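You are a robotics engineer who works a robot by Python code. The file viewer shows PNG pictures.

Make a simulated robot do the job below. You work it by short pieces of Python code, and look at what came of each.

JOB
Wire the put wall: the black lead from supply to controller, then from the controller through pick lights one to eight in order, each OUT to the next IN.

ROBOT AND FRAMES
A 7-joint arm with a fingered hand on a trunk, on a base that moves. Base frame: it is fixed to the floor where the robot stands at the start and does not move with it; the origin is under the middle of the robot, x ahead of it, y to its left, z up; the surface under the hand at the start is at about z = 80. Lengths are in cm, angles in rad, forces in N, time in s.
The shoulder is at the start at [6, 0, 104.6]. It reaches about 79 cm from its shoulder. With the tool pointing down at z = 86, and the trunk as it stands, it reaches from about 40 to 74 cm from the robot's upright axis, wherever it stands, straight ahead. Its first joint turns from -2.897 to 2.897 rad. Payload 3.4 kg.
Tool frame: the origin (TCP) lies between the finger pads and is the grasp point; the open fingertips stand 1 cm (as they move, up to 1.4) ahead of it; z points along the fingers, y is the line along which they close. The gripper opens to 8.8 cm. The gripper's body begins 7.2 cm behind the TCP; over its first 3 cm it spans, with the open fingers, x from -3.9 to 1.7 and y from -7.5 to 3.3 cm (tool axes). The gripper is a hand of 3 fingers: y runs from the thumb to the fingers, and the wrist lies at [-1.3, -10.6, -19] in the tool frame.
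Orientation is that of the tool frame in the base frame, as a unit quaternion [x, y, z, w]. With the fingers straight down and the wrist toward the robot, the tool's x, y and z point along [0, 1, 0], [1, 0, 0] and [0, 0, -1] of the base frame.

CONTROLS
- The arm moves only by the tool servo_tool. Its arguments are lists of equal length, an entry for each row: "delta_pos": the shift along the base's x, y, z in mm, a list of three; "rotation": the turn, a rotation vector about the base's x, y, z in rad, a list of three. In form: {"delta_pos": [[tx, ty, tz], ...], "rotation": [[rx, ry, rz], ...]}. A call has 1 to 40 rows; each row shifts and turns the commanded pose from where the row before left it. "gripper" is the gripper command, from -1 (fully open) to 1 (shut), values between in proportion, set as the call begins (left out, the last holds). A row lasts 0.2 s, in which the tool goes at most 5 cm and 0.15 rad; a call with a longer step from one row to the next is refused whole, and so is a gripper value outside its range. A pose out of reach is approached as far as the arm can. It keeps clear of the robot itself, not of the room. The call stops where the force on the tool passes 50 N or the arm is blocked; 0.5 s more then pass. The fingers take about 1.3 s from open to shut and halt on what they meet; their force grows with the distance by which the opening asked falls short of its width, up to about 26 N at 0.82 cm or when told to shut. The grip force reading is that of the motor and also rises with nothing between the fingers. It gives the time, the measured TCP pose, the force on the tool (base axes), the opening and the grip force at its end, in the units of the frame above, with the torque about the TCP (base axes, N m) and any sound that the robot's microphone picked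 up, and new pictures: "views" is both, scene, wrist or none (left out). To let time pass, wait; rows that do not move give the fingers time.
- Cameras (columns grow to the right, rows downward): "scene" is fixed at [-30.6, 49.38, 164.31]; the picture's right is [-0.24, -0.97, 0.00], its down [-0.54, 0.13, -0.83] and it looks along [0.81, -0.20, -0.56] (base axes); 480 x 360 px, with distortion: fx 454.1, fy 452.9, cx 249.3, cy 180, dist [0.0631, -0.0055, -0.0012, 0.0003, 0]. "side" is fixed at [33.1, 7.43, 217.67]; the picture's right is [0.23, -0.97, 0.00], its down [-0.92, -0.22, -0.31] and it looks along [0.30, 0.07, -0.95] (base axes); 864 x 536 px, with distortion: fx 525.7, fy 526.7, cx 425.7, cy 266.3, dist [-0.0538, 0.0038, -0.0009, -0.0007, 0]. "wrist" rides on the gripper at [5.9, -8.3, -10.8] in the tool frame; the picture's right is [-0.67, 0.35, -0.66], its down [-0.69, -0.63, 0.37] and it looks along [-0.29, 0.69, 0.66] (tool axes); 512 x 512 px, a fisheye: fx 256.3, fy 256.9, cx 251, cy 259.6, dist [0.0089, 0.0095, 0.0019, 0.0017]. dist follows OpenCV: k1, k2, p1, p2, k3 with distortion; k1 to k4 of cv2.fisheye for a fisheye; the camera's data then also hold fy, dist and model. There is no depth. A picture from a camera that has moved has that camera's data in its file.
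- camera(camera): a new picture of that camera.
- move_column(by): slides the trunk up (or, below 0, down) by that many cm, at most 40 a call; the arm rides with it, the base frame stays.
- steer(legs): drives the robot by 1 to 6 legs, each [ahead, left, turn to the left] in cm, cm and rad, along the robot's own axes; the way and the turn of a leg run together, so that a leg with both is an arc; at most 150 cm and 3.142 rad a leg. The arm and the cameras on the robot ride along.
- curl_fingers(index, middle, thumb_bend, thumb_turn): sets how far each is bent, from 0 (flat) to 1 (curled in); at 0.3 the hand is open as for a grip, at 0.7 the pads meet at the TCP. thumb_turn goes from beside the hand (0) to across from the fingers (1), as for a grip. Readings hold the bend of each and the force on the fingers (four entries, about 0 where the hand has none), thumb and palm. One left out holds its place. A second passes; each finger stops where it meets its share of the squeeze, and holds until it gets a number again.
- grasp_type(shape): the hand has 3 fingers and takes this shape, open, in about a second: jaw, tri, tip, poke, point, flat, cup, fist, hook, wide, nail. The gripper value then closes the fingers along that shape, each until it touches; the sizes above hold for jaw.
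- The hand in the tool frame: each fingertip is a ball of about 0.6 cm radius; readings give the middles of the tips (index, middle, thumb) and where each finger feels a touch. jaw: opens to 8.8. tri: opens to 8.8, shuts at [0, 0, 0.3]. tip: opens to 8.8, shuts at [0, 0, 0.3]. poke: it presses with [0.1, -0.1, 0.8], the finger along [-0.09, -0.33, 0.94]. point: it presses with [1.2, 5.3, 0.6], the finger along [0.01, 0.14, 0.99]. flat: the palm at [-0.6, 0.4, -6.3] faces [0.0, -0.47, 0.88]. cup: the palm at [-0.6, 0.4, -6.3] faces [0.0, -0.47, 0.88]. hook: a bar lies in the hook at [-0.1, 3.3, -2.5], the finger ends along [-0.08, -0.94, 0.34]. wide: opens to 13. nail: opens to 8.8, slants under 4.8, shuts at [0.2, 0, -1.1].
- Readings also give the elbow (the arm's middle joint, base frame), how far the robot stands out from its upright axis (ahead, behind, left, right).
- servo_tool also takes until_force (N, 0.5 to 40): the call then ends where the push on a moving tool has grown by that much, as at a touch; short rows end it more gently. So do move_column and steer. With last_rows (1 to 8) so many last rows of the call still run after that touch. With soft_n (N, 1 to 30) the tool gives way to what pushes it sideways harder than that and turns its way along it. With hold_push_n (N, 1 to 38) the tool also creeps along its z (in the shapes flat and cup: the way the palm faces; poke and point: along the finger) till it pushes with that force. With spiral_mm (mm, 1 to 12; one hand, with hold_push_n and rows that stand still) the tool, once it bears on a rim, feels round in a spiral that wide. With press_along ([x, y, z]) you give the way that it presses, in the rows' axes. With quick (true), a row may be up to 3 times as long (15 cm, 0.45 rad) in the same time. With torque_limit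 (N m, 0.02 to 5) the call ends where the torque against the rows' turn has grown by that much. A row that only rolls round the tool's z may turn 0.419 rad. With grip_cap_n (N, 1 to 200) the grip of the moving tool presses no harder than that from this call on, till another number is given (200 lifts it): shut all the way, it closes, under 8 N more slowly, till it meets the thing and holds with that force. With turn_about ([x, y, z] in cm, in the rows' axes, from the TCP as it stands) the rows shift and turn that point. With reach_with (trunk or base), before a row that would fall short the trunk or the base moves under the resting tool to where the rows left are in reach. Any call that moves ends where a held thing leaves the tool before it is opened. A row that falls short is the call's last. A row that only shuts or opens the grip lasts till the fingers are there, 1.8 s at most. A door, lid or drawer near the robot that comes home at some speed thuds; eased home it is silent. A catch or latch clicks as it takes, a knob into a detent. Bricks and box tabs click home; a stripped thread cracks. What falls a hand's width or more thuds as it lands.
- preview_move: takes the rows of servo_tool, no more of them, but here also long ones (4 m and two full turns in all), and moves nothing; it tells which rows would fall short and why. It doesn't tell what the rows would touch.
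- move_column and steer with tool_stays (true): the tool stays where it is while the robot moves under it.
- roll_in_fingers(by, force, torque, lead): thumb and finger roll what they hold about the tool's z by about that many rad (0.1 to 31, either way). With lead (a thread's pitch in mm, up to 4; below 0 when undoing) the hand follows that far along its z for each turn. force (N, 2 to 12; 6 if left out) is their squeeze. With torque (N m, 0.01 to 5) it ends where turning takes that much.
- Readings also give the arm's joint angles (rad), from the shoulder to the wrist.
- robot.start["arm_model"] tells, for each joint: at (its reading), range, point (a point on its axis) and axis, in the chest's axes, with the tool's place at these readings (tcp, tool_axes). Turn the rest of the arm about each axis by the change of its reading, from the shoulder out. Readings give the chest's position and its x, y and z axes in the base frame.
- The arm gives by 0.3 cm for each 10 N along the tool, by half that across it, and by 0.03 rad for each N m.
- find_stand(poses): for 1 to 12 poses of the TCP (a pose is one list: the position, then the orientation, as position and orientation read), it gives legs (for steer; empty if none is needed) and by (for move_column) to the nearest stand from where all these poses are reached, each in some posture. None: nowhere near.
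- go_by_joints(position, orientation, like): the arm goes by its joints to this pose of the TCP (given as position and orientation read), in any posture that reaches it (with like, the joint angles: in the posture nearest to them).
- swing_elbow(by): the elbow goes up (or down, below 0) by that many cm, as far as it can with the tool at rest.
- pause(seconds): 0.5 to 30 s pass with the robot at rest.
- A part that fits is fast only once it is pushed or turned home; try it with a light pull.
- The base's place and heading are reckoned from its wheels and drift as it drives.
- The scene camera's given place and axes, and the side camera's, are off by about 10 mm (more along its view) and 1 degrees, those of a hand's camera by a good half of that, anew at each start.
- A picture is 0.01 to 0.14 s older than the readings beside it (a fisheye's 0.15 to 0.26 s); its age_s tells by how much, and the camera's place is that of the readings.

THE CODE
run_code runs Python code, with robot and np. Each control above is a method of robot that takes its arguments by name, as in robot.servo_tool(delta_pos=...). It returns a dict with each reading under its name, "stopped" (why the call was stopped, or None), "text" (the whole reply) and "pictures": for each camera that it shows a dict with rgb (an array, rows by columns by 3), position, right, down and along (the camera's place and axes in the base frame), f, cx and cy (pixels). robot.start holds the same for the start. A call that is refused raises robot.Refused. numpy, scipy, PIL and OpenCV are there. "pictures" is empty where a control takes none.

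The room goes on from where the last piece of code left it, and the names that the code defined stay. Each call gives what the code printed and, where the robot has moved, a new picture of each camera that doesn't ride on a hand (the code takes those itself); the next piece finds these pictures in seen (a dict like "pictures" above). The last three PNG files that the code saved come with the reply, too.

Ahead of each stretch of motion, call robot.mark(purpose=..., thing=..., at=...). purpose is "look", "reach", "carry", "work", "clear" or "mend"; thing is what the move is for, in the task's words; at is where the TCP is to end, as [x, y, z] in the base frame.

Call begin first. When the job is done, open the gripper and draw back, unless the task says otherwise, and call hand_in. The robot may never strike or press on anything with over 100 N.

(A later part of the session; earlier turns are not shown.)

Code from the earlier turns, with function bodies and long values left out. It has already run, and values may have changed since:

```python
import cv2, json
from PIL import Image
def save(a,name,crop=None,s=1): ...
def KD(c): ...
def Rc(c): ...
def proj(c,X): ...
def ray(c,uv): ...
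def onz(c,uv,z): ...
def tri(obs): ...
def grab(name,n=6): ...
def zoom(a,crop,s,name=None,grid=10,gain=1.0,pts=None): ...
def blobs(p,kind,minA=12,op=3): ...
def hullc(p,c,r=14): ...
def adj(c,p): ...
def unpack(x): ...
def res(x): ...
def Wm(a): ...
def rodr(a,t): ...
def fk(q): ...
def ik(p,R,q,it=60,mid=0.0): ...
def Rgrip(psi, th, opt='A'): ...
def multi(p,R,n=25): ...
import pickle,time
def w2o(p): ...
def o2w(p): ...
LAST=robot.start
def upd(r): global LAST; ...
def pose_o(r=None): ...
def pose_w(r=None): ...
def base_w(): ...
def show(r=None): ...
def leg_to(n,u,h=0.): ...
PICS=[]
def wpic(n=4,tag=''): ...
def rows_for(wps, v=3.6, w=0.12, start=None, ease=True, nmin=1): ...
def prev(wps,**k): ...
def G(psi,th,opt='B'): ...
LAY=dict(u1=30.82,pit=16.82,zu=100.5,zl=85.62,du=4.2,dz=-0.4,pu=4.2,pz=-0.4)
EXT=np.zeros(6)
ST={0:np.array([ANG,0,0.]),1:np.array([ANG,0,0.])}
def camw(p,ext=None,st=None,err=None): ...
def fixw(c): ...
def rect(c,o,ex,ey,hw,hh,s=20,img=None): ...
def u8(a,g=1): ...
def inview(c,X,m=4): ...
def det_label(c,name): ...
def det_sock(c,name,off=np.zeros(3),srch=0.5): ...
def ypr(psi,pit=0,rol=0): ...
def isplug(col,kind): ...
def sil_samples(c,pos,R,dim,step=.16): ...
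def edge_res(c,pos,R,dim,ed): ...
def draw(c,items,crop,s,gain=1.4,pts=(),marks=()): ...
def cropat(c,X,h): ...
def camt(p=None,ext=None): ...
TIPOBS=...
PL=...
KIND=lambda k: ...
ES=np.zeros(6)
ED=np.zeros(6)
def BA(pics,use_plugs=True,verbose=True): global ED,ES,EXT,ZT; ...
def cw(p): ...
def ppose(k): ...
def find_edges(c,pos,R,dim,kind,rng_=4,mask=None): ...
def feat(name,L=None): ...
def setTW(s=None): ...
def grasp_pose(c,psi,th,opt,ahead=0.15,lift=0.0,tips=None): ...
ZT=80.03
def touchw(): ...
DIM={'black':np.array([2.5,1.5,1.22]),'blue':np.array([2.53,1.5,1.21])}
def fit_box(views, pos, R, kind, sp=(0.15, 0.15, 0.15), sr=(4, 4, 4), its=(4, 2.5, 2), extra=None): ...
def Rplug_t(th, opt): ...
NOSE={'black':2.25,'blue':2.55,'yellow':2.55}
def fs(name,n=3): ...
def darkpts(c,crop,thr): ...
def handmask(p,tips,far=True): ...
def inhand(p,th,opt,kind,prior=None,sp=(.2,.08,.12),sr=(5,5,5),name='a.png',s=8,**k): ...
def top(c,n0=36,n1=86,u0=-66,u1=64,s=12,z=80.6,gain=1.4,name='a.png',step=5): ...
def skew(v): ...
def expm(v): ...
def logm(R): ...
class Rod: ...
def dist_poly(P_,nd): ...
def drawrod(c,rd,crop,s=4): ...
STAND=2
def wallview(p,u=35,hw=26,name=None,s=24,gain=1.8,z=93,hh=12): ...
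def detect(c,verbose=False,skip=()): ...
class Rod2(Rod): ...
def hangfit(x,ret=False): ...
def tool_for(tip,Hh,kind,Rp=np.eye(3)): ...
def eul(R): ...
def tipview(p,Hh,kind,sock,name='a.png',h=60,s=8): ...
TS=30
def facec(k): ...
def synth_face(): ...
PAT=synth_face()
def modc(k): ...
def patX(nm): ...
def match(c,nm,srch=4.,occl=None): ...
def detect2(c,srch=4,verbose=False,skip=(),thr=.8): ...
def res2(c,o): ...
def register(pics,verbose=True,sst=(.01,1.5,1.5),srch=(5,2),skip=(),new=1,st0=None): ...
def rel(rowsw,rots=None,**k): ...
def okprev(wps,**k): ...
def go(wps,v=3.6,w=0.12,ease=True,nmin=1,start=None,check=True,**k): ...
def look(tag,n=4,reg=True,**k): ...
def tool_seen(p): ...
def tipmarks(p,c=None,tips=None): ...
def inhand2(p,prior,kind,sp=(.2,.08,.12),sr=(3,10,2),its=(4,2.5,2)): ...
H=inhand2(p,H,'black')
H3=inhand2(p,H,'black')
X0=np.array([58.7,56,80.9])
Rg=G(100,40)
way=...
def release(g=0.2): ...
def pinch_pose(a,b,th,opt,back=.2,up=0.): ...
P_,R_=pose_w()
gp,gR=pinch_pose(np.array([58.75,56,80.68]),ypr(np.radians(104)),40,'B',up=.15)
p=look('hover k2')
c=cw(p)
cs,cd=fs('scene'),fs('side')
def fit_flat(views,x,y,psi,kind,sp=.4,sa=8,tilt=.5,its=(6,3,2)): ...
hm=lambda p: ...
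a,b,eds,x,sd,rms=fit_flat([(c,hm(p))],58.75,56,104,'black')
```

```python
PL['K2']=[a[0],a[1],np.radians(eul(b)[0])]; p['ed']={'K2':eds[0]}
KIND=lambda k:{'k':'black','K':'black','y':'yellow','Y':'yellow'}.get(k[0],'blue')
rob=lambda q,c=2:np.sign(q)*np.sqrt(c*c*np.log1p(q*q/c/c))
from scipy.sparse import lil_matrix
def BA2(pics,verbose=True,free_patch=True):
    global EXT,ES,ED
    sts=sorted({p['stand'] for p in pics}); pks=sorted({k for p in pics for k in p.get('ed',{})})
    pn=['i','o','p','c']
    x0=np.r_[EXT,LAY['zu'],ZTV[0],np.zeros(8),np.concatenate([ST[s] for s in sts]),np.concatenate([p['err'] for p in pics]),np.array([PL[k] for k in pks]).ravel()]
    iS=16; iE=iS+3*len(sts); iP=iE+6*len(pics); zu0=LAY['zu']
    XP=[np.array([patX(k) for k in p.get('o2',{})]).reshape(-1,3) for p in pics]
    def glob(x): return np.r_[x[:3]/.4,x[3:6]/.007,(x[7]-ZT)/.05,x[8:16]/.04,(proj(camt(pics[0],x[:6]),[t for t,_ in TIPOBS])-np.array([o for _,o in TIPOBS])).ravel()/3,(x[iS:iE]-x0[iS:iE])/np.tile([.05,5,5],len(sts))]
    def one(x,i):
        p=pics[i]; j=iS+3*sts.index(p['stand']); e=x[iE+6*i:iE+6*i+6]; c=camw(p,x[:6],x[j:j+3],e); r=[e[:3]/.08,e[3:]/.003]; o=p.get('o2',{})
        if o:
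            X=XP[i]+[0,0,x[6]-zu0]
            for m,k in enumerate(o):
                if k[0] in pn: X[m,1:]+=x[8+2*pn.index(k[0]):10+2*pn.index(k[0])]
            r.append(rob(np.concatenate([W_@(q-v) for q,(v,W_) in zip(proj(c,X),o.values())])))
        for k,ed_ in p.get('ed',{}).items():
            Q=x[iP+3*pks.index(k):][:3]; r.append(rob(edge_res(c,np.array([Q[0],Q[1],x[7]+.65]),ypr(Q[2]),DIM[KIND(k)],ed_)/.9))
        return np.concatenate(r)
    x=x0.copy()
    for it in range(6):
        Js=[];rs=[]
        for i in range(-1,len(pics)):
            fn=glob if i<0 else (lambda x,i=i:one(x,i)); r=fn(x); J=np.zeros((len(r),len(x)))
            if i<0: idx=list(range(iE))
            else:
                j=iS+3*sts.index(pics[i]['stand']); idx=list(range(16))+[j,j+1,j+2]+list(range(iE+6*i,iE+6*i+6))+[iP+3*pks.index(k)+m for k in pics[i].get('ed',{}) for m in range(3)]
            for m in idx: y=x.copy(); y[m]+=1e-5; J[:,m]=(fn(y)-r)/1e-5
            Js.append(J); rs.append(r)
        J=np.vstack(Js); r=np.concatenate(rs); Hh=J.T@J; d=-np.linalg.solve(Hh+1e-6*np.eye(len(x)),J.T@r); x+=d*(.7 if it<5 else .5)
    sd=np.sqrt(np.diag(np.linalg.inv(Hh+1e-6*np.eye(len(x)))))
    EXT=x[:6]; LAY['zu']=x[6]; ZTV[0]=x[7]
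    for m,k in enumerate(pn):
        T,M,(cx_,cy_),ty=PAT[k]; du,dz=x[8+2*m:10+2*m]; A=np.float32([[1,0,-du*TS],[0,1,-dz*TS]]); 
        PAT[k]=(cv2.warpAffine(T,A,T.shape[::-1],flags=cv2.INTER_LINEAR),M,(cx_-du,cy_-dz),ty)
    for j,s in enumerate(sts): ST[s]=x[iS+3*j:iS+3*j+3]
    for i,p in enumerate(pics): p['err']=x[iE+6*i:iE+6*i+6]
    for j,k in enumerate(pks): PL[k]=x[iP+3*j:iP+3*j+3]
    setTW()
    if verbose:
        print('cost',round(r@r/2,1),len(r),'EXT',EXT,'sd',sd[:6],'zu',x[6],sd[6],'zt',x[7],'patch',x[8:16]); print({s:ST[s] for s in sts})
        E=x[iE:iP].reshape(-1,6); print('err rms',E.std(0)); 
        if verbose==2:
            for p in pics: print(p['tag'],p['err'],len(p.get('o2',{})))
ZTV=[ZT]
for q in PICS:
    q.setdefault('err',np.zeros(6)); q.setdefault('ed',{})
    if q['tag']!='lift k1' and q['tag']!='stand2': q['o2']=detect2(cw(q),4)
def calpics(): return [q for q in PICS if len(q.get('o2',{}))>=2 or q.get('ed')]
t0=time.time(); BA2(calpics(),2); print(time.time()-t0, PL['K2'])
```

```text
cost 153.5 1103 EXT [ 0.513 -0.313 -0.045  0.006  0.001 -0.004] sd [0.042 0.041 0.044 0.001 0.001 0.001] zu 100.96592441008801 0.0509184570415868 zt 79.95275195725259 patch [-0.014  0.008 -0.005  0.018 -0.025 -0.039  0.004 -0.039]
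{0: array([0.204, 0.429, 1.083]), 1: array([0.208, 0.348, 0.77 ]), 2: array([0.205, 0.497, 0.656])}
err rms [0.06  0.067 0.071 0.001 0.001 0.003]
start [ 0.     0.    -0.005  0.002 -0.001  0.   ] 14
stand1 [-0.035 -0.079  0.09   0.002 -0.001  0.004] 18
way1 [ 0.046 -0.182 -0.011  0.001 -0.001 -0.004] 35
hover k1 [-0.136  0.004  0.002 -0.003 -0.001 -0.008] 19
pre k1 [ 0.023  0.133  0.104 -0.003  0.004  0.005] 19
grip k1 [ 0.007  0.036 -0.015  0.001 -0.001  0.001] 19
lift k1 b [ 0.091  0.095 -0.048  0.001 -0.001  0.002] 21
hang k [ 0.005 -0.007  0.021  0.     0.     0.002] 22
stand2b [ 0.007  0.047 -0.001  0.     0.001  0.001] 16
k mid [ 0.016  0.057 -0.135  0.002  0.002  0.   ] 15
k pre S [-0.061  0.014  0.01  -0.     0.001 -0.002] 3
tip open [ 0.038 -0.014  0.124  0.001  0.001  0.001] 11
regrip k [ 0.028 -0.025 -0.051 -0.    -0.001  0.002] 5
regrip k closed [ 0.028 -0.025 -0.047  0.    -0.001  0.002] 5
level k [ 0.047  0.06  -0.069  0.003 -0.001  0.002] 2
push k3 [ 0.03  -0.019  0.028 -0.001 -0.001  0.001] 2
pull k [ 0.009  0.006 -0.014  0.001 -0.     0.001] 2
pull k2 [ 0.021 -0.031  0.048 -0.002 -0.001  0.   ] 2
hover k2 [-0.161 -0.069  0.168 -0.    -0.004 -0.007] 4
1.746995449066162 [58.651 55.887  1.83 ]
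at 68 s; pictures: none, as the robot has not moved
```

```python
p=PICS[-1]; c=cw(p)
a,b,eds,x,sd,rms=fit_flat([(c,hm(p))],58.65,55.9,104.6,'black',its=(3,2)); print(a,eul(b))
gp,gR=pinch_pose(a,b,40,'B',back=.2); gp[2]=ZT+.75-(gR@np.array([0,0,.28]))[2]
st=tool_seen(p); print(st[0]-pose_w()[0],gp)
go([(gp+[0,0,1.0]-.3*gR[:,2],gR),(gp,None)],v=1.5,start=st)
p=look('pre k2'); c=cw(p); a,b,eds,x,sd,rms=fit_flat([(c,hm(p))],a[0],a[1],eul(b)[0],'black',its=(4,2,2))
pt,Rt=tool_seen(p); H=(Rt.T@(a-pt),Rt.T@b); print('plug in tool',H[0],'seen',pt, LAST['fingertips'])
r=rel([[0,0,0]],gripper=1.0); print(r['fingertips'],r['finger forces'],touchw())
p=look('grip k2'); H=inhand2(p,H,'black',sp=(.15,.15,.08),sr=(3,2,3)); tv=tipview(p,H,'black','PC',name=None)
def handview(p,Hh,kind,name='a.png',s=8):
    ct=camt(p); a,b=Hh
    it=[(a,b,DIM[kind]),(a+b[:,0]*(1.3+NOSE[kind])/2,b,[NOSE[kind]-1.3]+([.5,.5] if kind=='black' else [1.17,.8]))]
    cr=cropat(ct,a+b[:,0]*.5,44); im=np.hstack([draw(ct,it,cr,s,pts=p.get('edh',()),gain=1.5),zoom(p['flt'],cr,s,gain=1.7)])
    if name: Image.fromarray(im).save(name)
    return im
handview(p,H,'black');
```

```text
[58.638 55.875 80.63 ] [104.713  -0.008  -0.016]
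[-0.146 -0.189 -0.016] [58.835 55.521 80.995]
t 69.4 stop None W [58.84 55.64 81.02] F [0.6 0.6 2. ] open 3.51 0.2 q [ 2.6  -1.11  2.19  2.    2.02  1.51 -1.52] chest 104.62
    {'touch': [[-0.54, 2.48, 0.88], None, [-0.54, -2.56, 0.99]], "joints allow a turn about the tool's z of": [2.967, -0.873]}
   err [0.01 0.11 0.03] [0.16 0.08 0.62]
stand 2 [0.206 0.561 0.64 ] change [ 0.001  0.064 -0.016] sd [0.002 0.11  0.105] cost 25.9
   pre k2 [ 0.014  0.075  0.088  0.001 -0.004  0.003] {'pS': 0.1}
plug in tool [-0.047  0.165  0.55 ] seen [58.622 55.743 81.044] [[-0.03, 2.34, 0.34], [-0.76, -0.29, -4.06], [-0.07, -2.42, 0.28]]
t 70.3 stop None W [58.8  55.63 81.03] F [ 1.8 -0.2  3.3] open 1.92 0.0 q [ 2.6  -1.11  2.19  2.    2.02  1.51 -1.52] chest 104.62
    {'mean force': [0.63, 0.44, 2.43], 'touch': [[-0.39, 1.6, 0.97], None, None], "joints allow a turn about the tool's z of": [2.967, -0.873]}
[[0.01, 1.52, 0.4], [-0.76, -0.29, -4.06], [-0.04, -1.71, 0.22]] [3.2, 0.0, 0.0, 0.0, 0.0, 0.0] [array([60.27, 56.37, 80.04]), None, None]
stand 2 [0.206 0.567 0.645] change [0.    0.006 0.005] sd [0.002 0.11  0.105] cost 23.7
   grip k2 [ 0.001  0.046  0.016  0.    -0.001  0.002] {'pS': 0.1}
in hand: change [0.09 0.22 0.01 0.71 0.89 1.91] sd [0.02 0.04 0.06 2.46 1.52 1.31] n 21 rms 0.51
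tip - socket [-23.01   5.92 -19.82] plug ypr [106.4  -0.9   1. ] | tool seen - read [-0.28  0.06 -0.13]
at 72 s; pictures: scene, side, a.png
```

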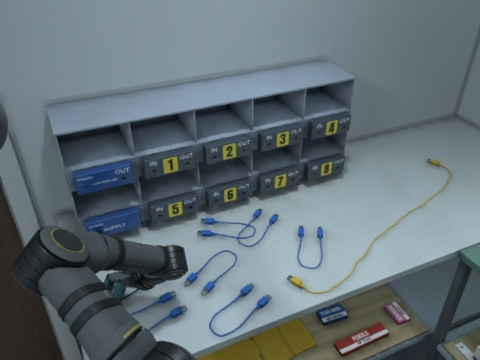

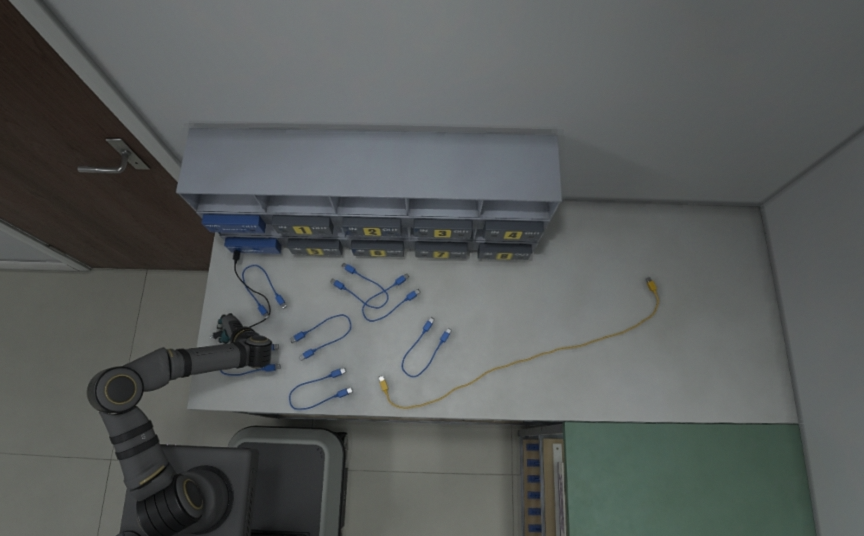

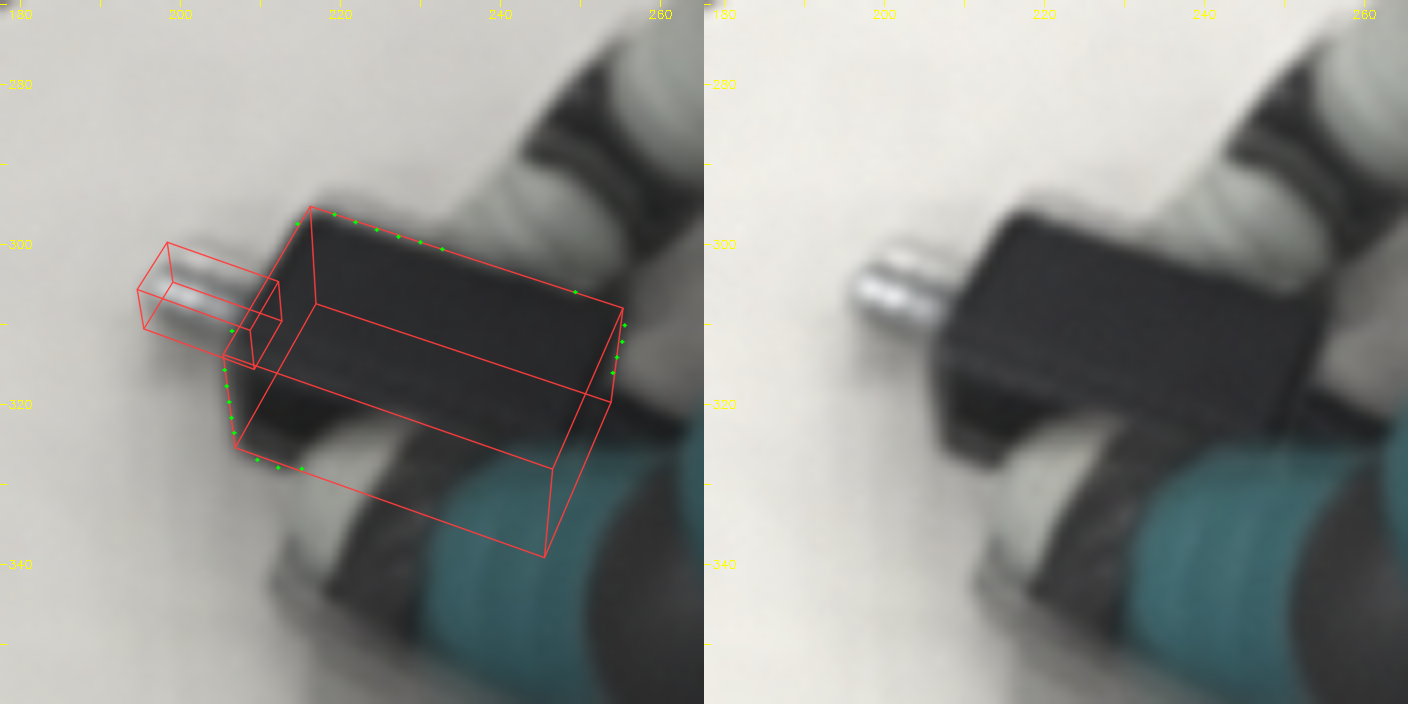

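```python
r=rel([[0,0,0]]); print(r['fingertips'],r['finger forces'],touchw())
pq=[q for q in PICS if q['tag']=='pre k2'][0]; pt,Rt=tool_seen(pq); H=(Rt.T@(a-pt),Rt.T@b); H=(H[0]*[1,0,1]+[0,-.15,0],H[1])
PICS.pop()
p=look('grip k2'); H=inhand2(p,H,'black',sp=(.15,.15,.08),sr=(3,2,3)); tv=tipview(p,H,'black','PC',name=None)
def hrep(Hh,th,opt):
    Rn=Rplug_t(th,opt); print('  plug in hand: centre',(Rn.T@Hh[0]).round(2),'ypr',eul(Rn.T@Hh[1]).round(1))
hrep(H,40,'B'); handview(p,H,'black');
```

```text
t 72.2 stop None W [58.76 55.62 80.98] F [0.  0.2 1.7] open 1.29 12.3 q [ 2.6  -1.11  2.19  2.    2.02  1.51 -1.52] chest 104.61
    {'mean force': [0.54, 0.39, 1.93], 'touch': [[0.1, 0.62, 0.31], None, [0.09, -1.11, 0.33]], "joints allow a turn about the tool's z of": [2.967, -0.873]}
[[0.08, 0.95, 0.29], [-0.69, -0.16, -4.93], [0.14, -1.43, 0.24]] [9.8, 0.0, 0.0, 0.0, 11.2, 0.1] [array([59.28, 56.06, 80.81]), None, array([57.61, 55.6 , 80.79])]
stand 2 [0.206 0.567 0.642] change [-0.     0.    -0.002] sd [0.002 0.11  0.105] cost 24.0
   grip k2 [-0.003  0.059  0.002  0.    -0.     0.002] {'pS': 0.1}
in hand: change [ 0.07 -0.08  0.05 -0.09  1.66  1.5 ] sd [0.02 0.04 0.06 2.51 1.44 1.28] n 19 rms 0.39
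tip - socket [-23.01   5.92 -19.83] plug ypr [106.   -1.7   0.2] | tool seen - read [-0.25  0.08 -0.1 ]
  plug in hand: centre [ 0.39  0.06 -0.4 ] ypr [ 0.7 -1.9  0.2]
at 72 s; pictures: scene, side, a.png
```

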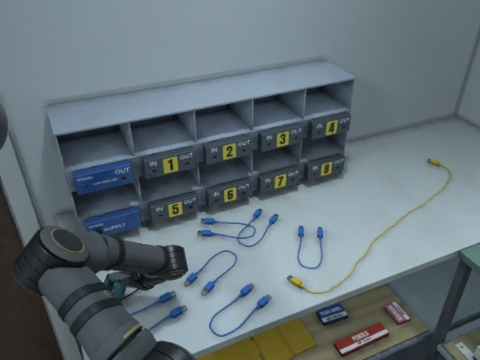

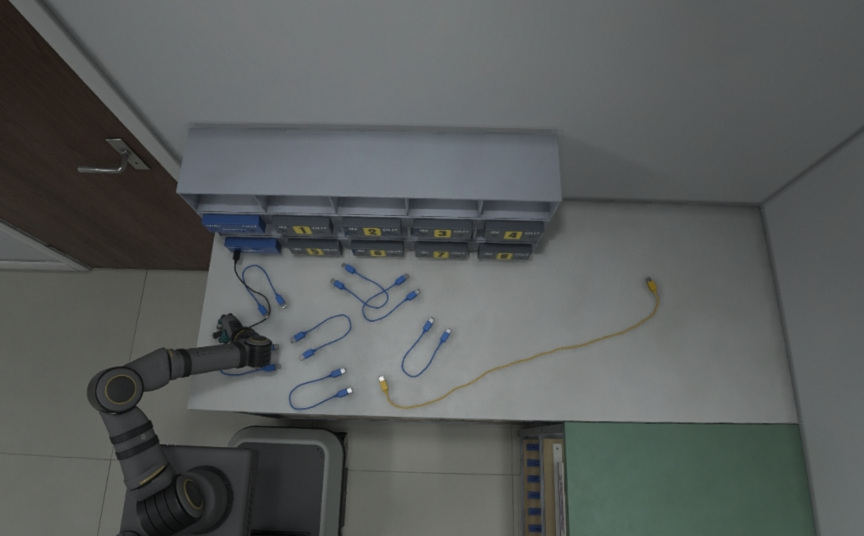

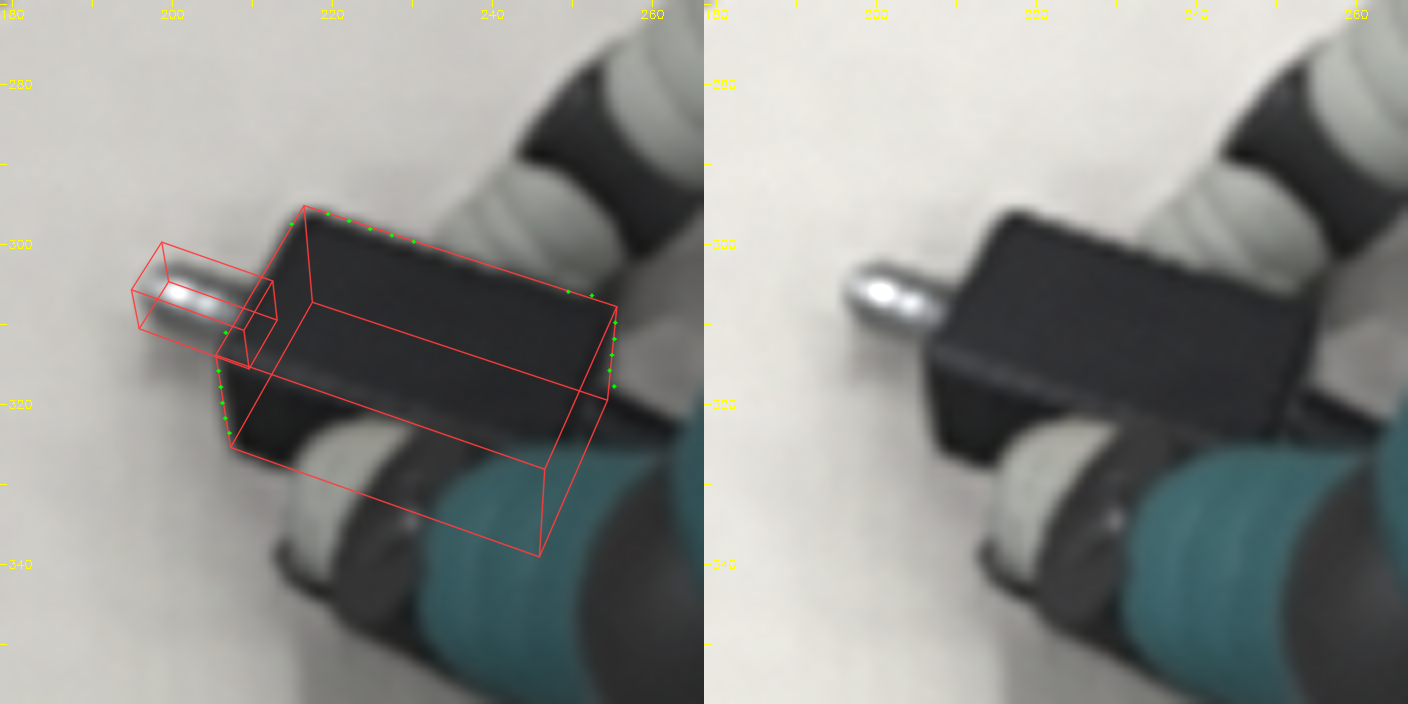

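```python
pt,Rt=tool_seen(p); ya=eul(Rt@H[1])[0]
Htrue=(H[0],Rt.T@ypr(np.radians(ya))); BIAS=H[1].T@Htrue[1]
def unb(Hh): return Hh[0],Hh[1]@BIAS
PC=feat('PC'); tp,tR=tool_for(PC-[1.6,0,0],unb(H),'black')
robot.mark(purpose='carry',thing='black lead to controller',at=w2o(tp).tolist())
P_,R_=pose_w()
go([(P_+[0,0,2],None),([63,55,91],G(65,40)),(tp-[3,0,0],tR),(tp,None)],v=3,gripper=1.0)
print(LAST['fingertips'],LAST['finger forces'])
p=look('pre PC'); H1=inhand2(p,H,'black',sp=(.15,.08,.08),sr=(2,10,2)); hrep(H1,40,'B'); tv=tipview(p,unb(H1),'black','PC',h=48)
handview(p,H1,'black','b.png');
```

```text
t 76.8 stop None W [ 76.5   52.32 100.51] F [-0.1  1.  -0.6] open 1.1 11.3 q [ 2.38 -0.7   2.4   1.44  2.61 -0.77 -0.74] chest 104.61
    {'touch': [[0.08, 0.61, 0.22], None, [0.31, -0.97, 0.2]], "joints allow a turn about the tool's z of": [0.349, -4.189]}
   err [ 0.01  0.06 -0.14] [-0.4  -0.06  0.11]
[[0.08, 0.95, 0.29], [-0.72, -0.22, -5.05], [0.3, -1.27, 0.21]] [11.8, 0.0, 0.1, 0.1, 11.8, 0.1]
stand 2 [0.206 0.53  0.666] change [-0.    -0.037  0.024] sd [0.001 0.1   0.095] cost 29.6
   pre PC [ 0.111 -0.037  0.026 -0.001 -0.003  0.002] {'L1': 0.2, 'i1': 0.3, 'L5': 0.3, 'pC': 0.2, 'cC': 0.5, 'oC': 0.4, 'PC': 0.5, 'OC': 0.3}
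in hand: change [  0.08  -0.03   0.13   0.33 -12.37  -5.02] sd [0.02 0.04 0.06 1.93 1.88 1.17] n 19 rms 0.86
  plug in hand: centre [ 0.48  0.03 -0.28] ypr [-4.5 10.4  0.9]
tip - socket [-1.57 -0.12  0.41] plug ypr [-4.8 12.6  0.3] | tool seen - read [-0.03  0.06 -0.07]
at 77 s; pictures: scene, side, a.png, b.png
```

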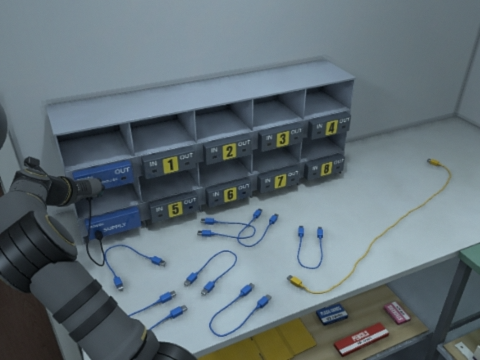

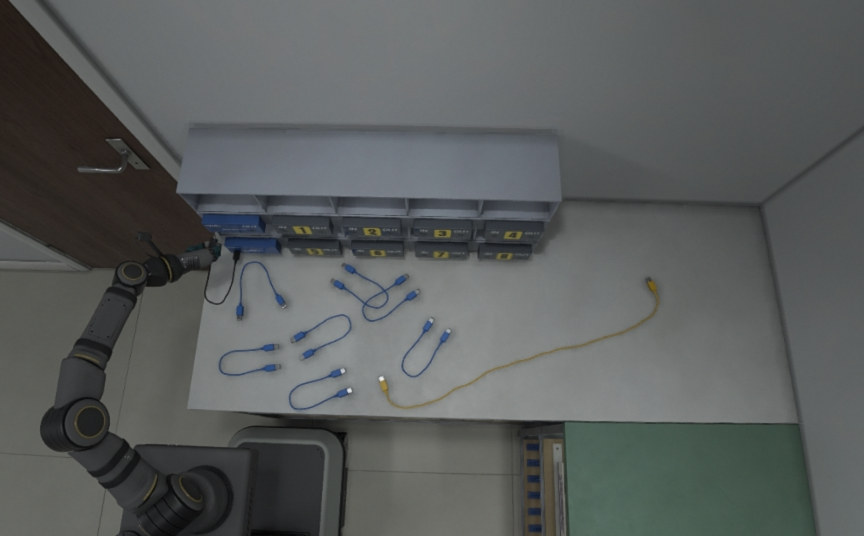

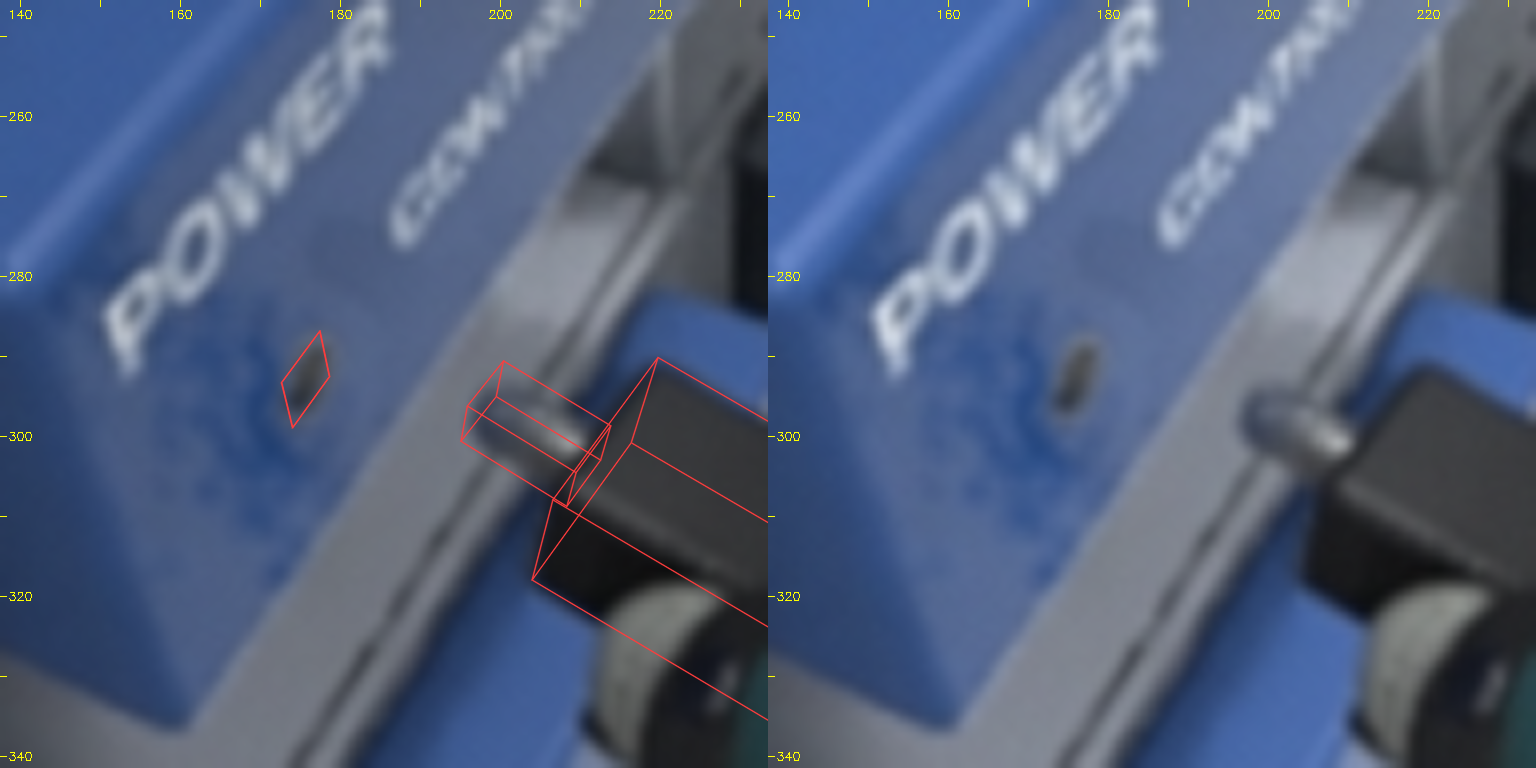

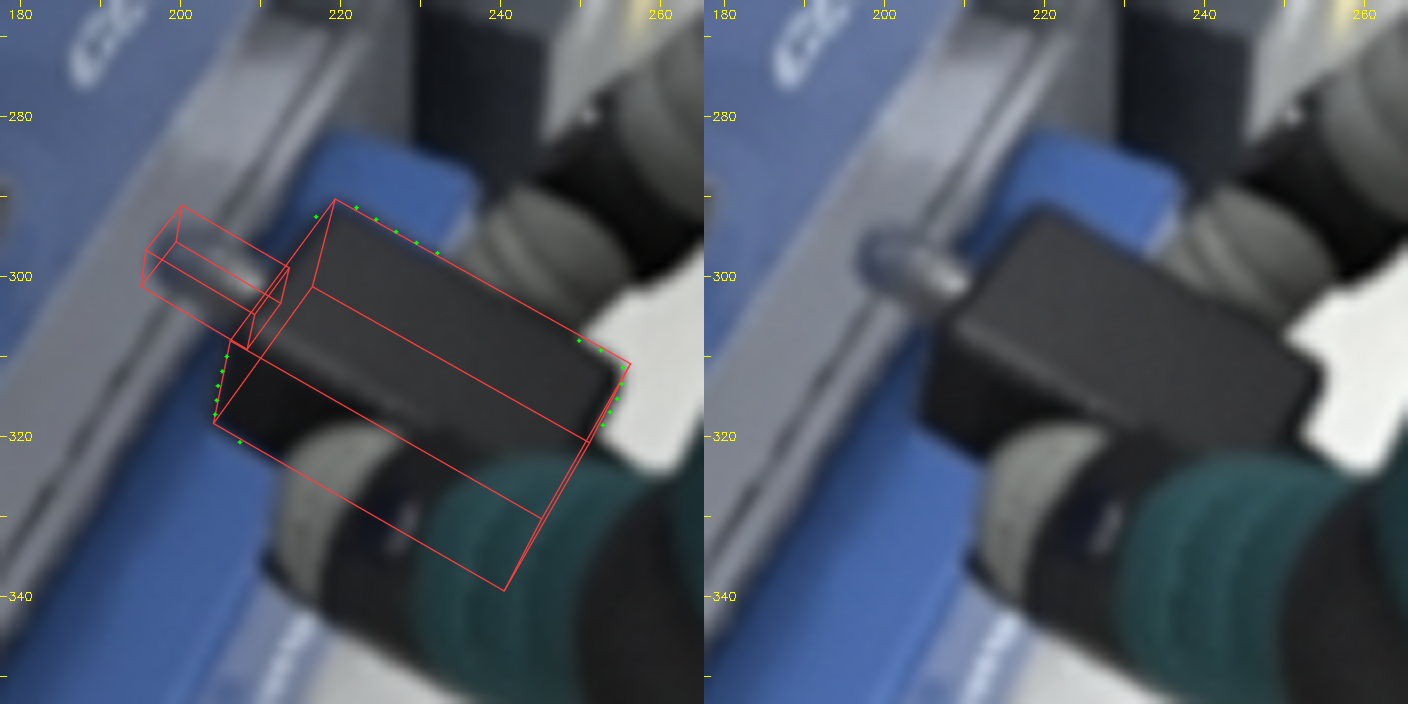

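```python
def align(p,Hh,kind,sock,gap,roll=None,v=1.2):
    pt,Rt=tool_seen(p); Rp=np.eye(3) if roll is None else ypr(0,0,np.radians(roll))
    tp,tR=tool_for(feat(sock)-[gap,0,0],Hh,kind,Rp)
    return go([(tp,tR)],v=v,w=.1,start=(pt,Rt),nmin=2)
H1=inhand2(p,H1,'black',sp=(.15,.08,.08),sr=(3,8,4),its=(2,2)); hrep(H1,40,'B')
robot.mark(purpose='work',thing='black lead into controller',at=w2o(PC+[-1.7,0,.3]).tolist())
align(p,unb(H1),'black','PC',.5)
p=look('pre PC2'); H1=inhand2(p,H1,'black',sp=(.15,.08,.08),sr=(3,8,4)); hrep(H1,40,'B'); tv=tipview(p,unb(H1),'black','PC',h=48)
handview(p,H1,'black','b.png');
```

```text
in hand: change [-0.01  0.03  0.03  0.94  0.77 -1.44] sd [0.02 0.04 0.06 2.71 1.87 1.26] n 19 rms 0.38
  plug in hand: centre [ 0.47  0.06 -0.24] ypr [-5.9  9.6  2.1]
t 78.6 stop None W [ 77.62  52.19 100.77] F [-0.7  0.7 -0.6] open 1.25 11.4 q [ 2.54 -0.74  2.51  1.22  2.78 -0.92 -1.14] chest 104.33
    {'touch': [[0.09, 0.59, 0.27], None, [0.23, -1.01, 0.19]], "joints allow a turn about the tool's z of": [0.175, -2.967]}
   err [ 0.04 -0.03  0.19] [ 0.25  0.2  -0.54]
stand 2 [0.206 0.471 0.694] change [-0.    -0.059  0.028] sd [0.001 0.101 0.094] cost 32.4
   pre PC2 [ 0.087 -0.026  0.011 -0.001 -0.003  0.001] {'L1': 0.2, 'pC': 0.5, 'PC': 0.7, 'OC': 0.2}
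in hand: change [-0.04  0.04  0.01  0.68  1.56  0.63] sd [0.02 0.04 0.06 2.71 1.92 1.32] n 19 rms 0.32
  plug in hand: centre [ 0.43  0.11 -0.24] ypr [-5.2  8.1  2.6]
tip - socket [-0.56  0.06 -0.  ] plug ypr [ 0.3 -1.5  0.9] | tool seen - read [-0.1   0.06 -0.14]
at 79 s; pictures: scene, side, a.png, b.png
```

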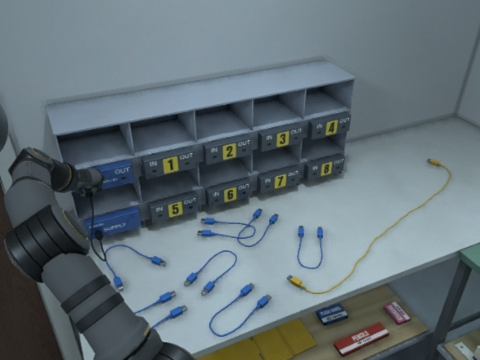

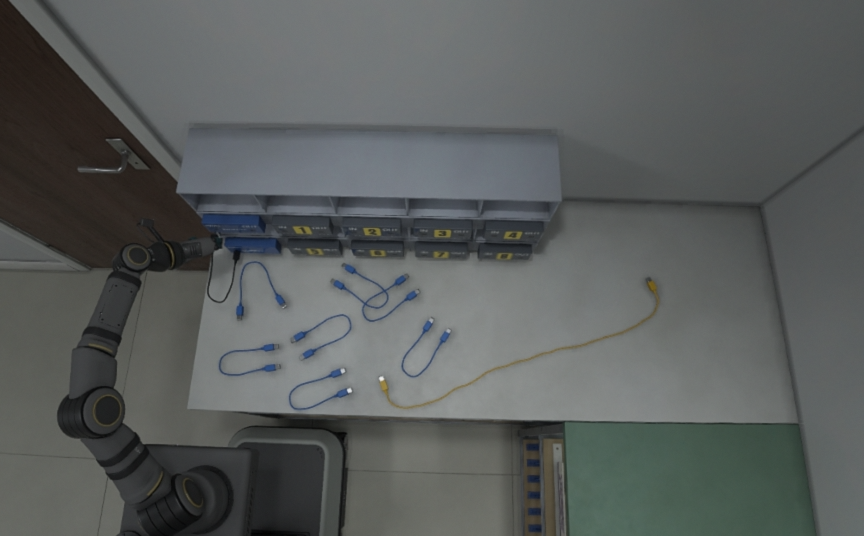

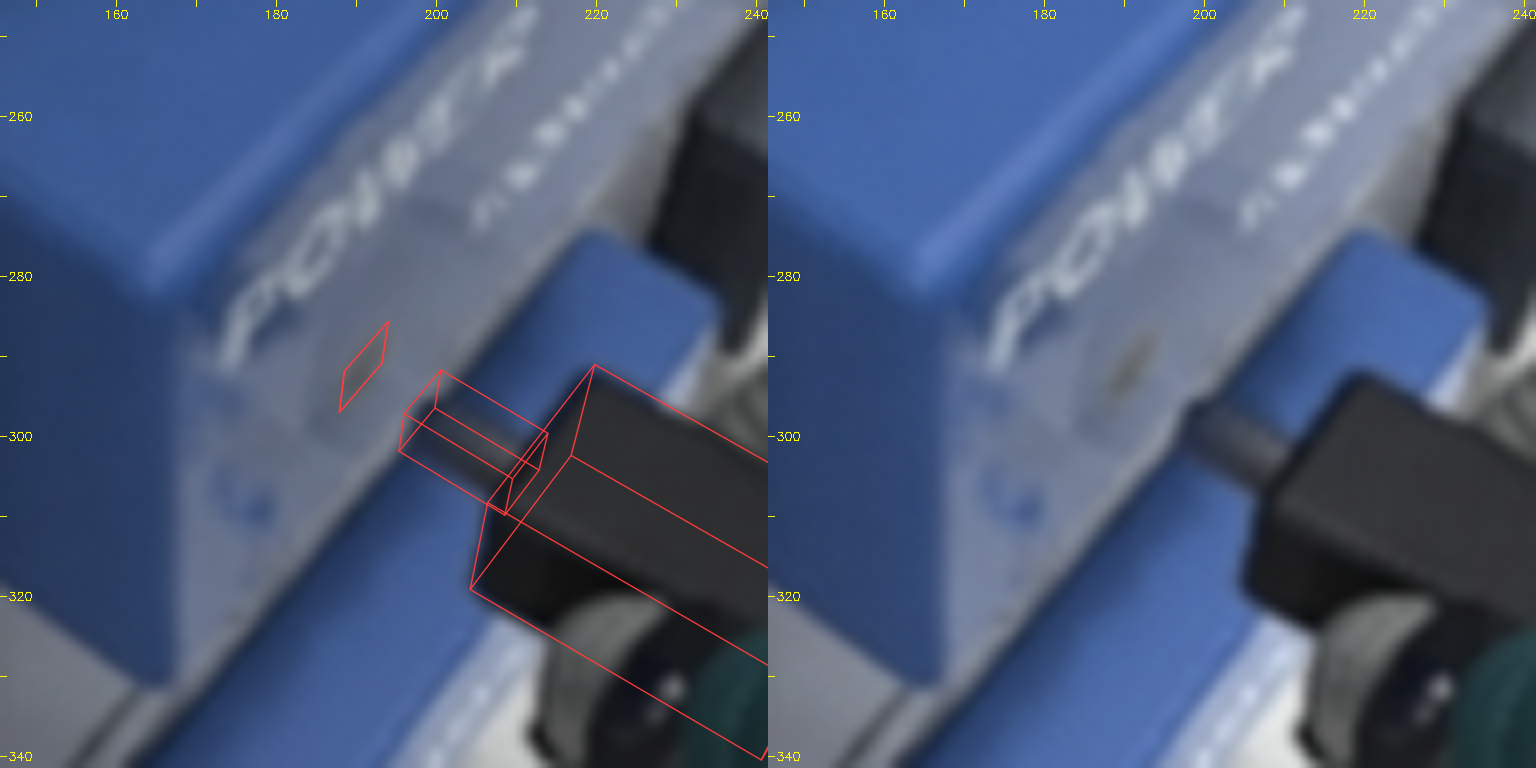

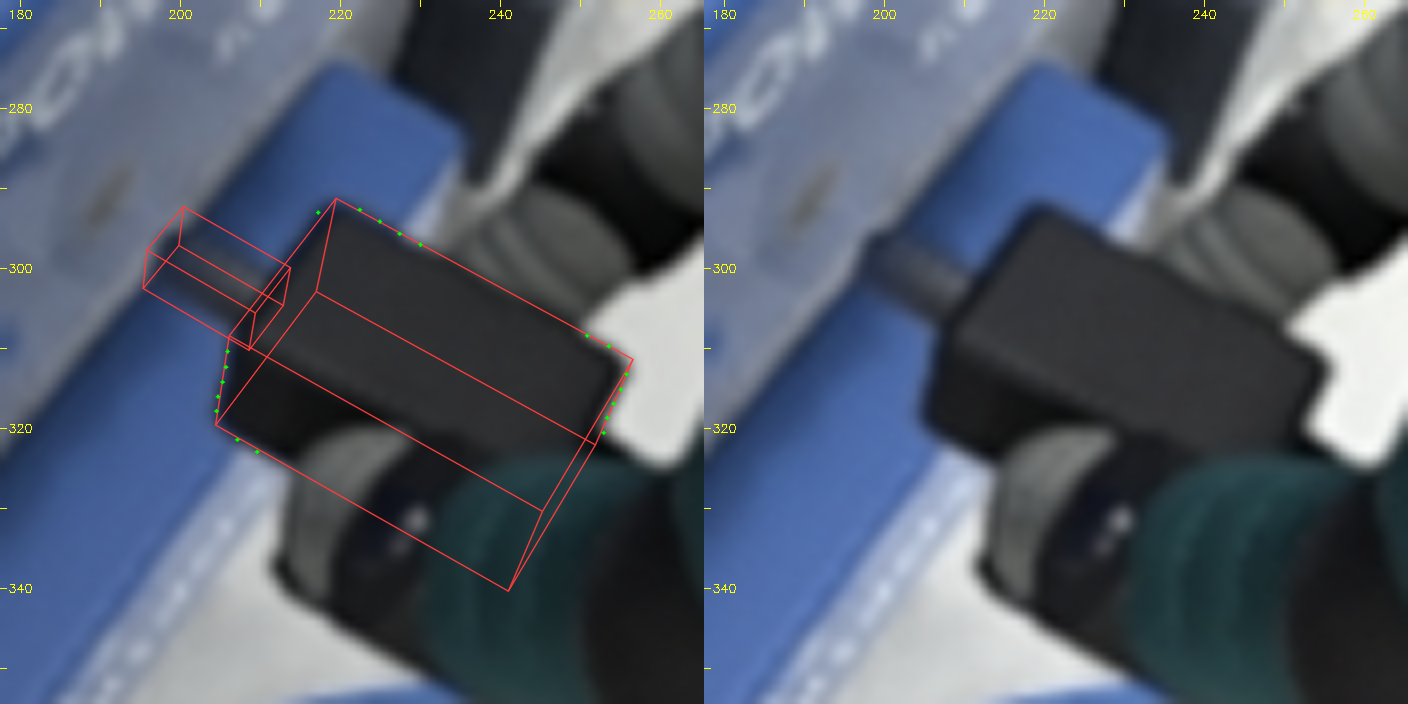

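```python
P0=pose_w()[0].copy()
r=rel([[.25,-.07,-.02]]+[[.1,0,0]]*8,until_force=4)
print('moved',pose_w()[0]-P0)
if not r['stopped']:
    r=rel([[.12,0,0]]*10,until_force=13)
    print('moved',pose_w()[0]-P0)
print(r['finger forces'],r['fingertips'])
p=look('push PC',reg=False); H2=inhand2(p,H1,'black',sp=(.3,.08,.08),sr=(3,8,4)); hrep(H2,40,'B'); tv=tipview(p,unb(H2),'black','PC',h=48)
```

```text
t 81.6 stop stopped in row 9: the force on the tool changed by as much as was asked; the commanded pose now lies on the row's line, as far along as the tool got W [ 78.42  51.99 100.65] F [-1.9 -0.9  0.2] open 1.04 26.3 q [ 2.57 -0.78  2.52  1.15  2.8  -0.94 -1.16] chest 104.33
    {'touch': [[0.12, 0.71, 0.36], None, [-0.08, -0.88, 0.14]], "joints allow a turn about the tool's z of": [0.0, -2.967], 'stopped in row 9': "the force on the tool changed by as much as was asked; the commanded pose now lies on the row's line, as far along as the tool got"}
moved [ 0.759 -0.179 -0.12 ]
[24.3, 0.1, 0.0, 0.1, 23.8, 0.1] [[0.08, 0.95, 0.29], [-0.69, -0.16, -5.07], [-0.1, -1.16, 0.08]]
in hand: change [-0.23 -0.04  0.04  0.71  3.95  8.58] sd [0.02 0.04 0.06 2.77 1.63 1.06] n 20 rms 0.63
  plug in hand: centre [ 0.2   0.09 -0.23] ypr [3.6 4.5 2.4]
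tip - socket [ 0.03  0.18 -0.13] plug ypr [ 8.7 -5.2  2.4] | tool seen - read [-0.01  0.07 -0.05]
at 82 s; pictures: scene, side, a.png
```

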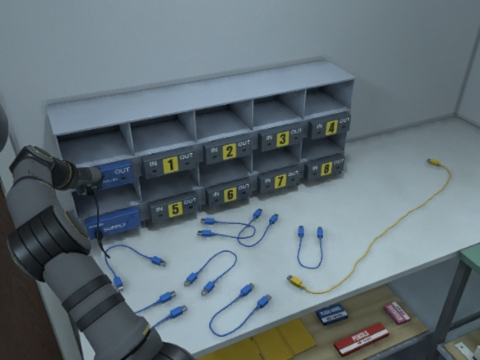

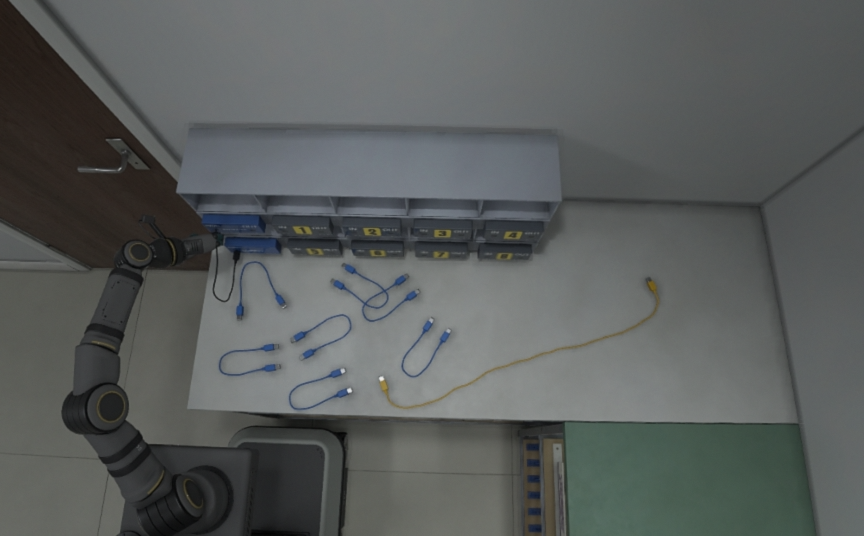

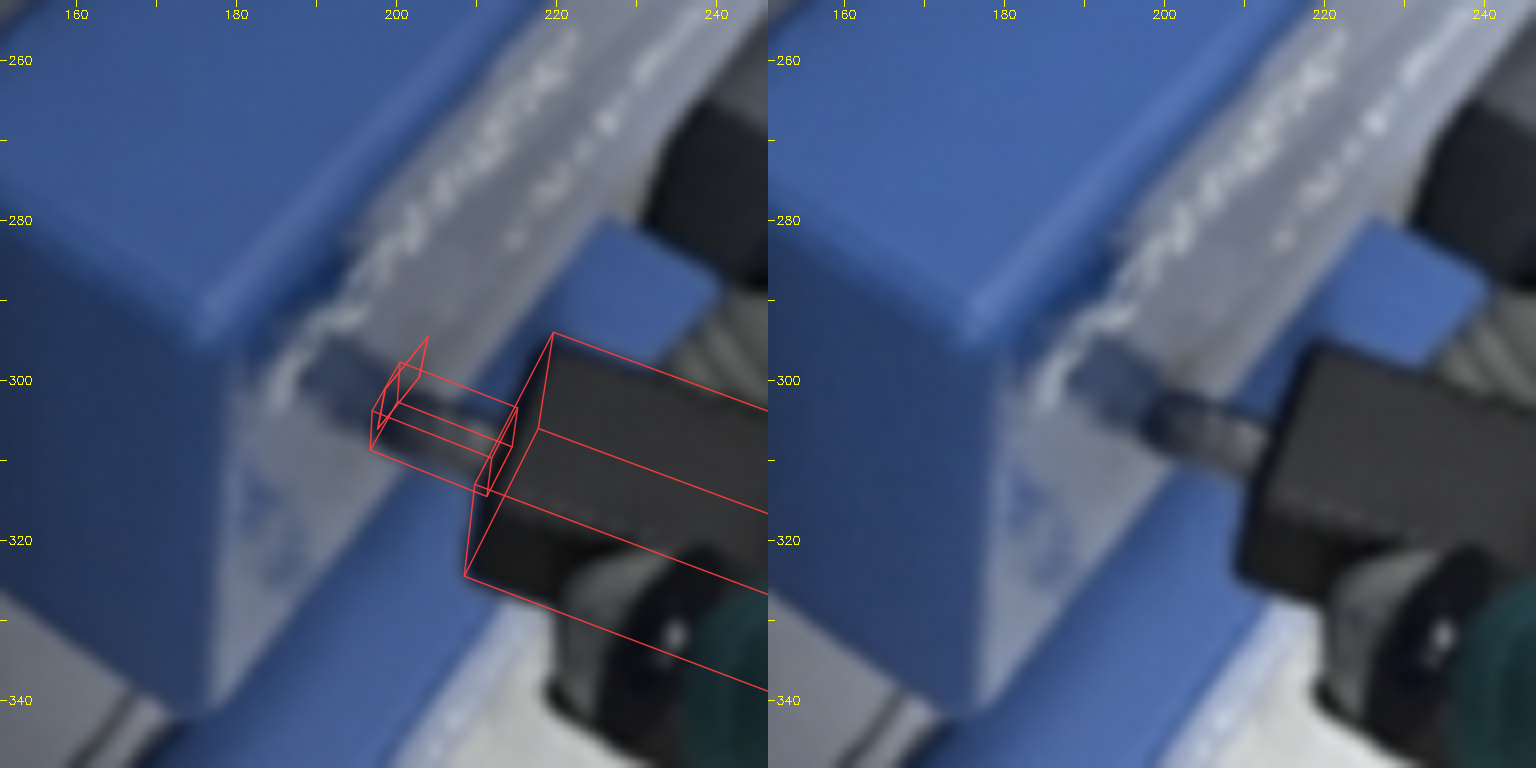

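```python
register([q for q in PICS if q['stand']==STAND and q is not p and len(q.get('o2',{}))>=3][-5:]+[p])
tipview(p,unb(H2),'black','PC',name=None)
align(p,unb(H2),'black','PC',.55)
print(LAST['finger forces'],LAST['fingertips'])
p=look('pre PC3'); H1=inhand2(p,H2,'black',sp=(.2,.06,.06),sr=(3,8,4)); hrep(H1,40,'B'); tv=tipview(p,unb(H1),'black','PC',h=48)
handview(p,H1,'black','b.png');
```

```text
stand 2 [0.206 0.476 0.698] change [0.    0.005 0.004] sd [0.002 0.108 0.11 ] cost 25.8
   push PC [ 0.026 -0.019  0.031 -0.001 -0.001  0.001] {'OC': 0.6}
tip - socket [ 0.07  0.13 -0.08] plug ypr [ 8.7 -5.2  2.4] | tool seen - read [ 0.02  0.03 -0.01]
t 82.9 stop None W [ 77.67  52.4  100.62] F [ 1.1 -0.4  0.1] open 1.3 11.7 q [ 2.47 -0.82  2.44  1.18  2.76 -0.98 -0.93] chest 104.33
    {'touch': [[0.11, 0.61, 0.24], None, [0.23, -1.01, 0.23]], "joints allow a turn about the tool's z of": [0.175, -3.491]}
   err [-0.09  0.15  0.11] [0.27 0.31 0.47]
[9.5, 0.1, 0.0, 0.1, 9.4, 0.1] [[0.08, 0.95, 0.29], [-0.69, -0.16, -5.07], [0.18, -1.33, 0.22]]
stand 2 [0.206 0.465 0.71 ] change [-0.    -0.011  0.012] sd [0.001 0.102 0.1  ] cost 27.0
   pre PC3 [-0.006  0.022 -0.021 -0.001 -0.001  0.001] {'L1': 0.3, 'pC': 0.6, 'PC': 0.3, 'OC': 0.5}
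in hand: change [ 0.21  0.04  0.02  0.6  -5.78 -8.66] sd [0.01 0.03 0.05 2.8  1.7  1.17] n 18 rms 0.66
  plug in hand: centre [ 0.41  0.15 -0.19] ypr [-5.5  9.8  4.1]
tip - socket [-0.44 -0.14  0.24] plug ypr [-8.2  5.3  0.9] | tool seen - read [ 0.03 -0.03 -0.09]
at 83 s; pictures: scene, side, a.png, b.png
```

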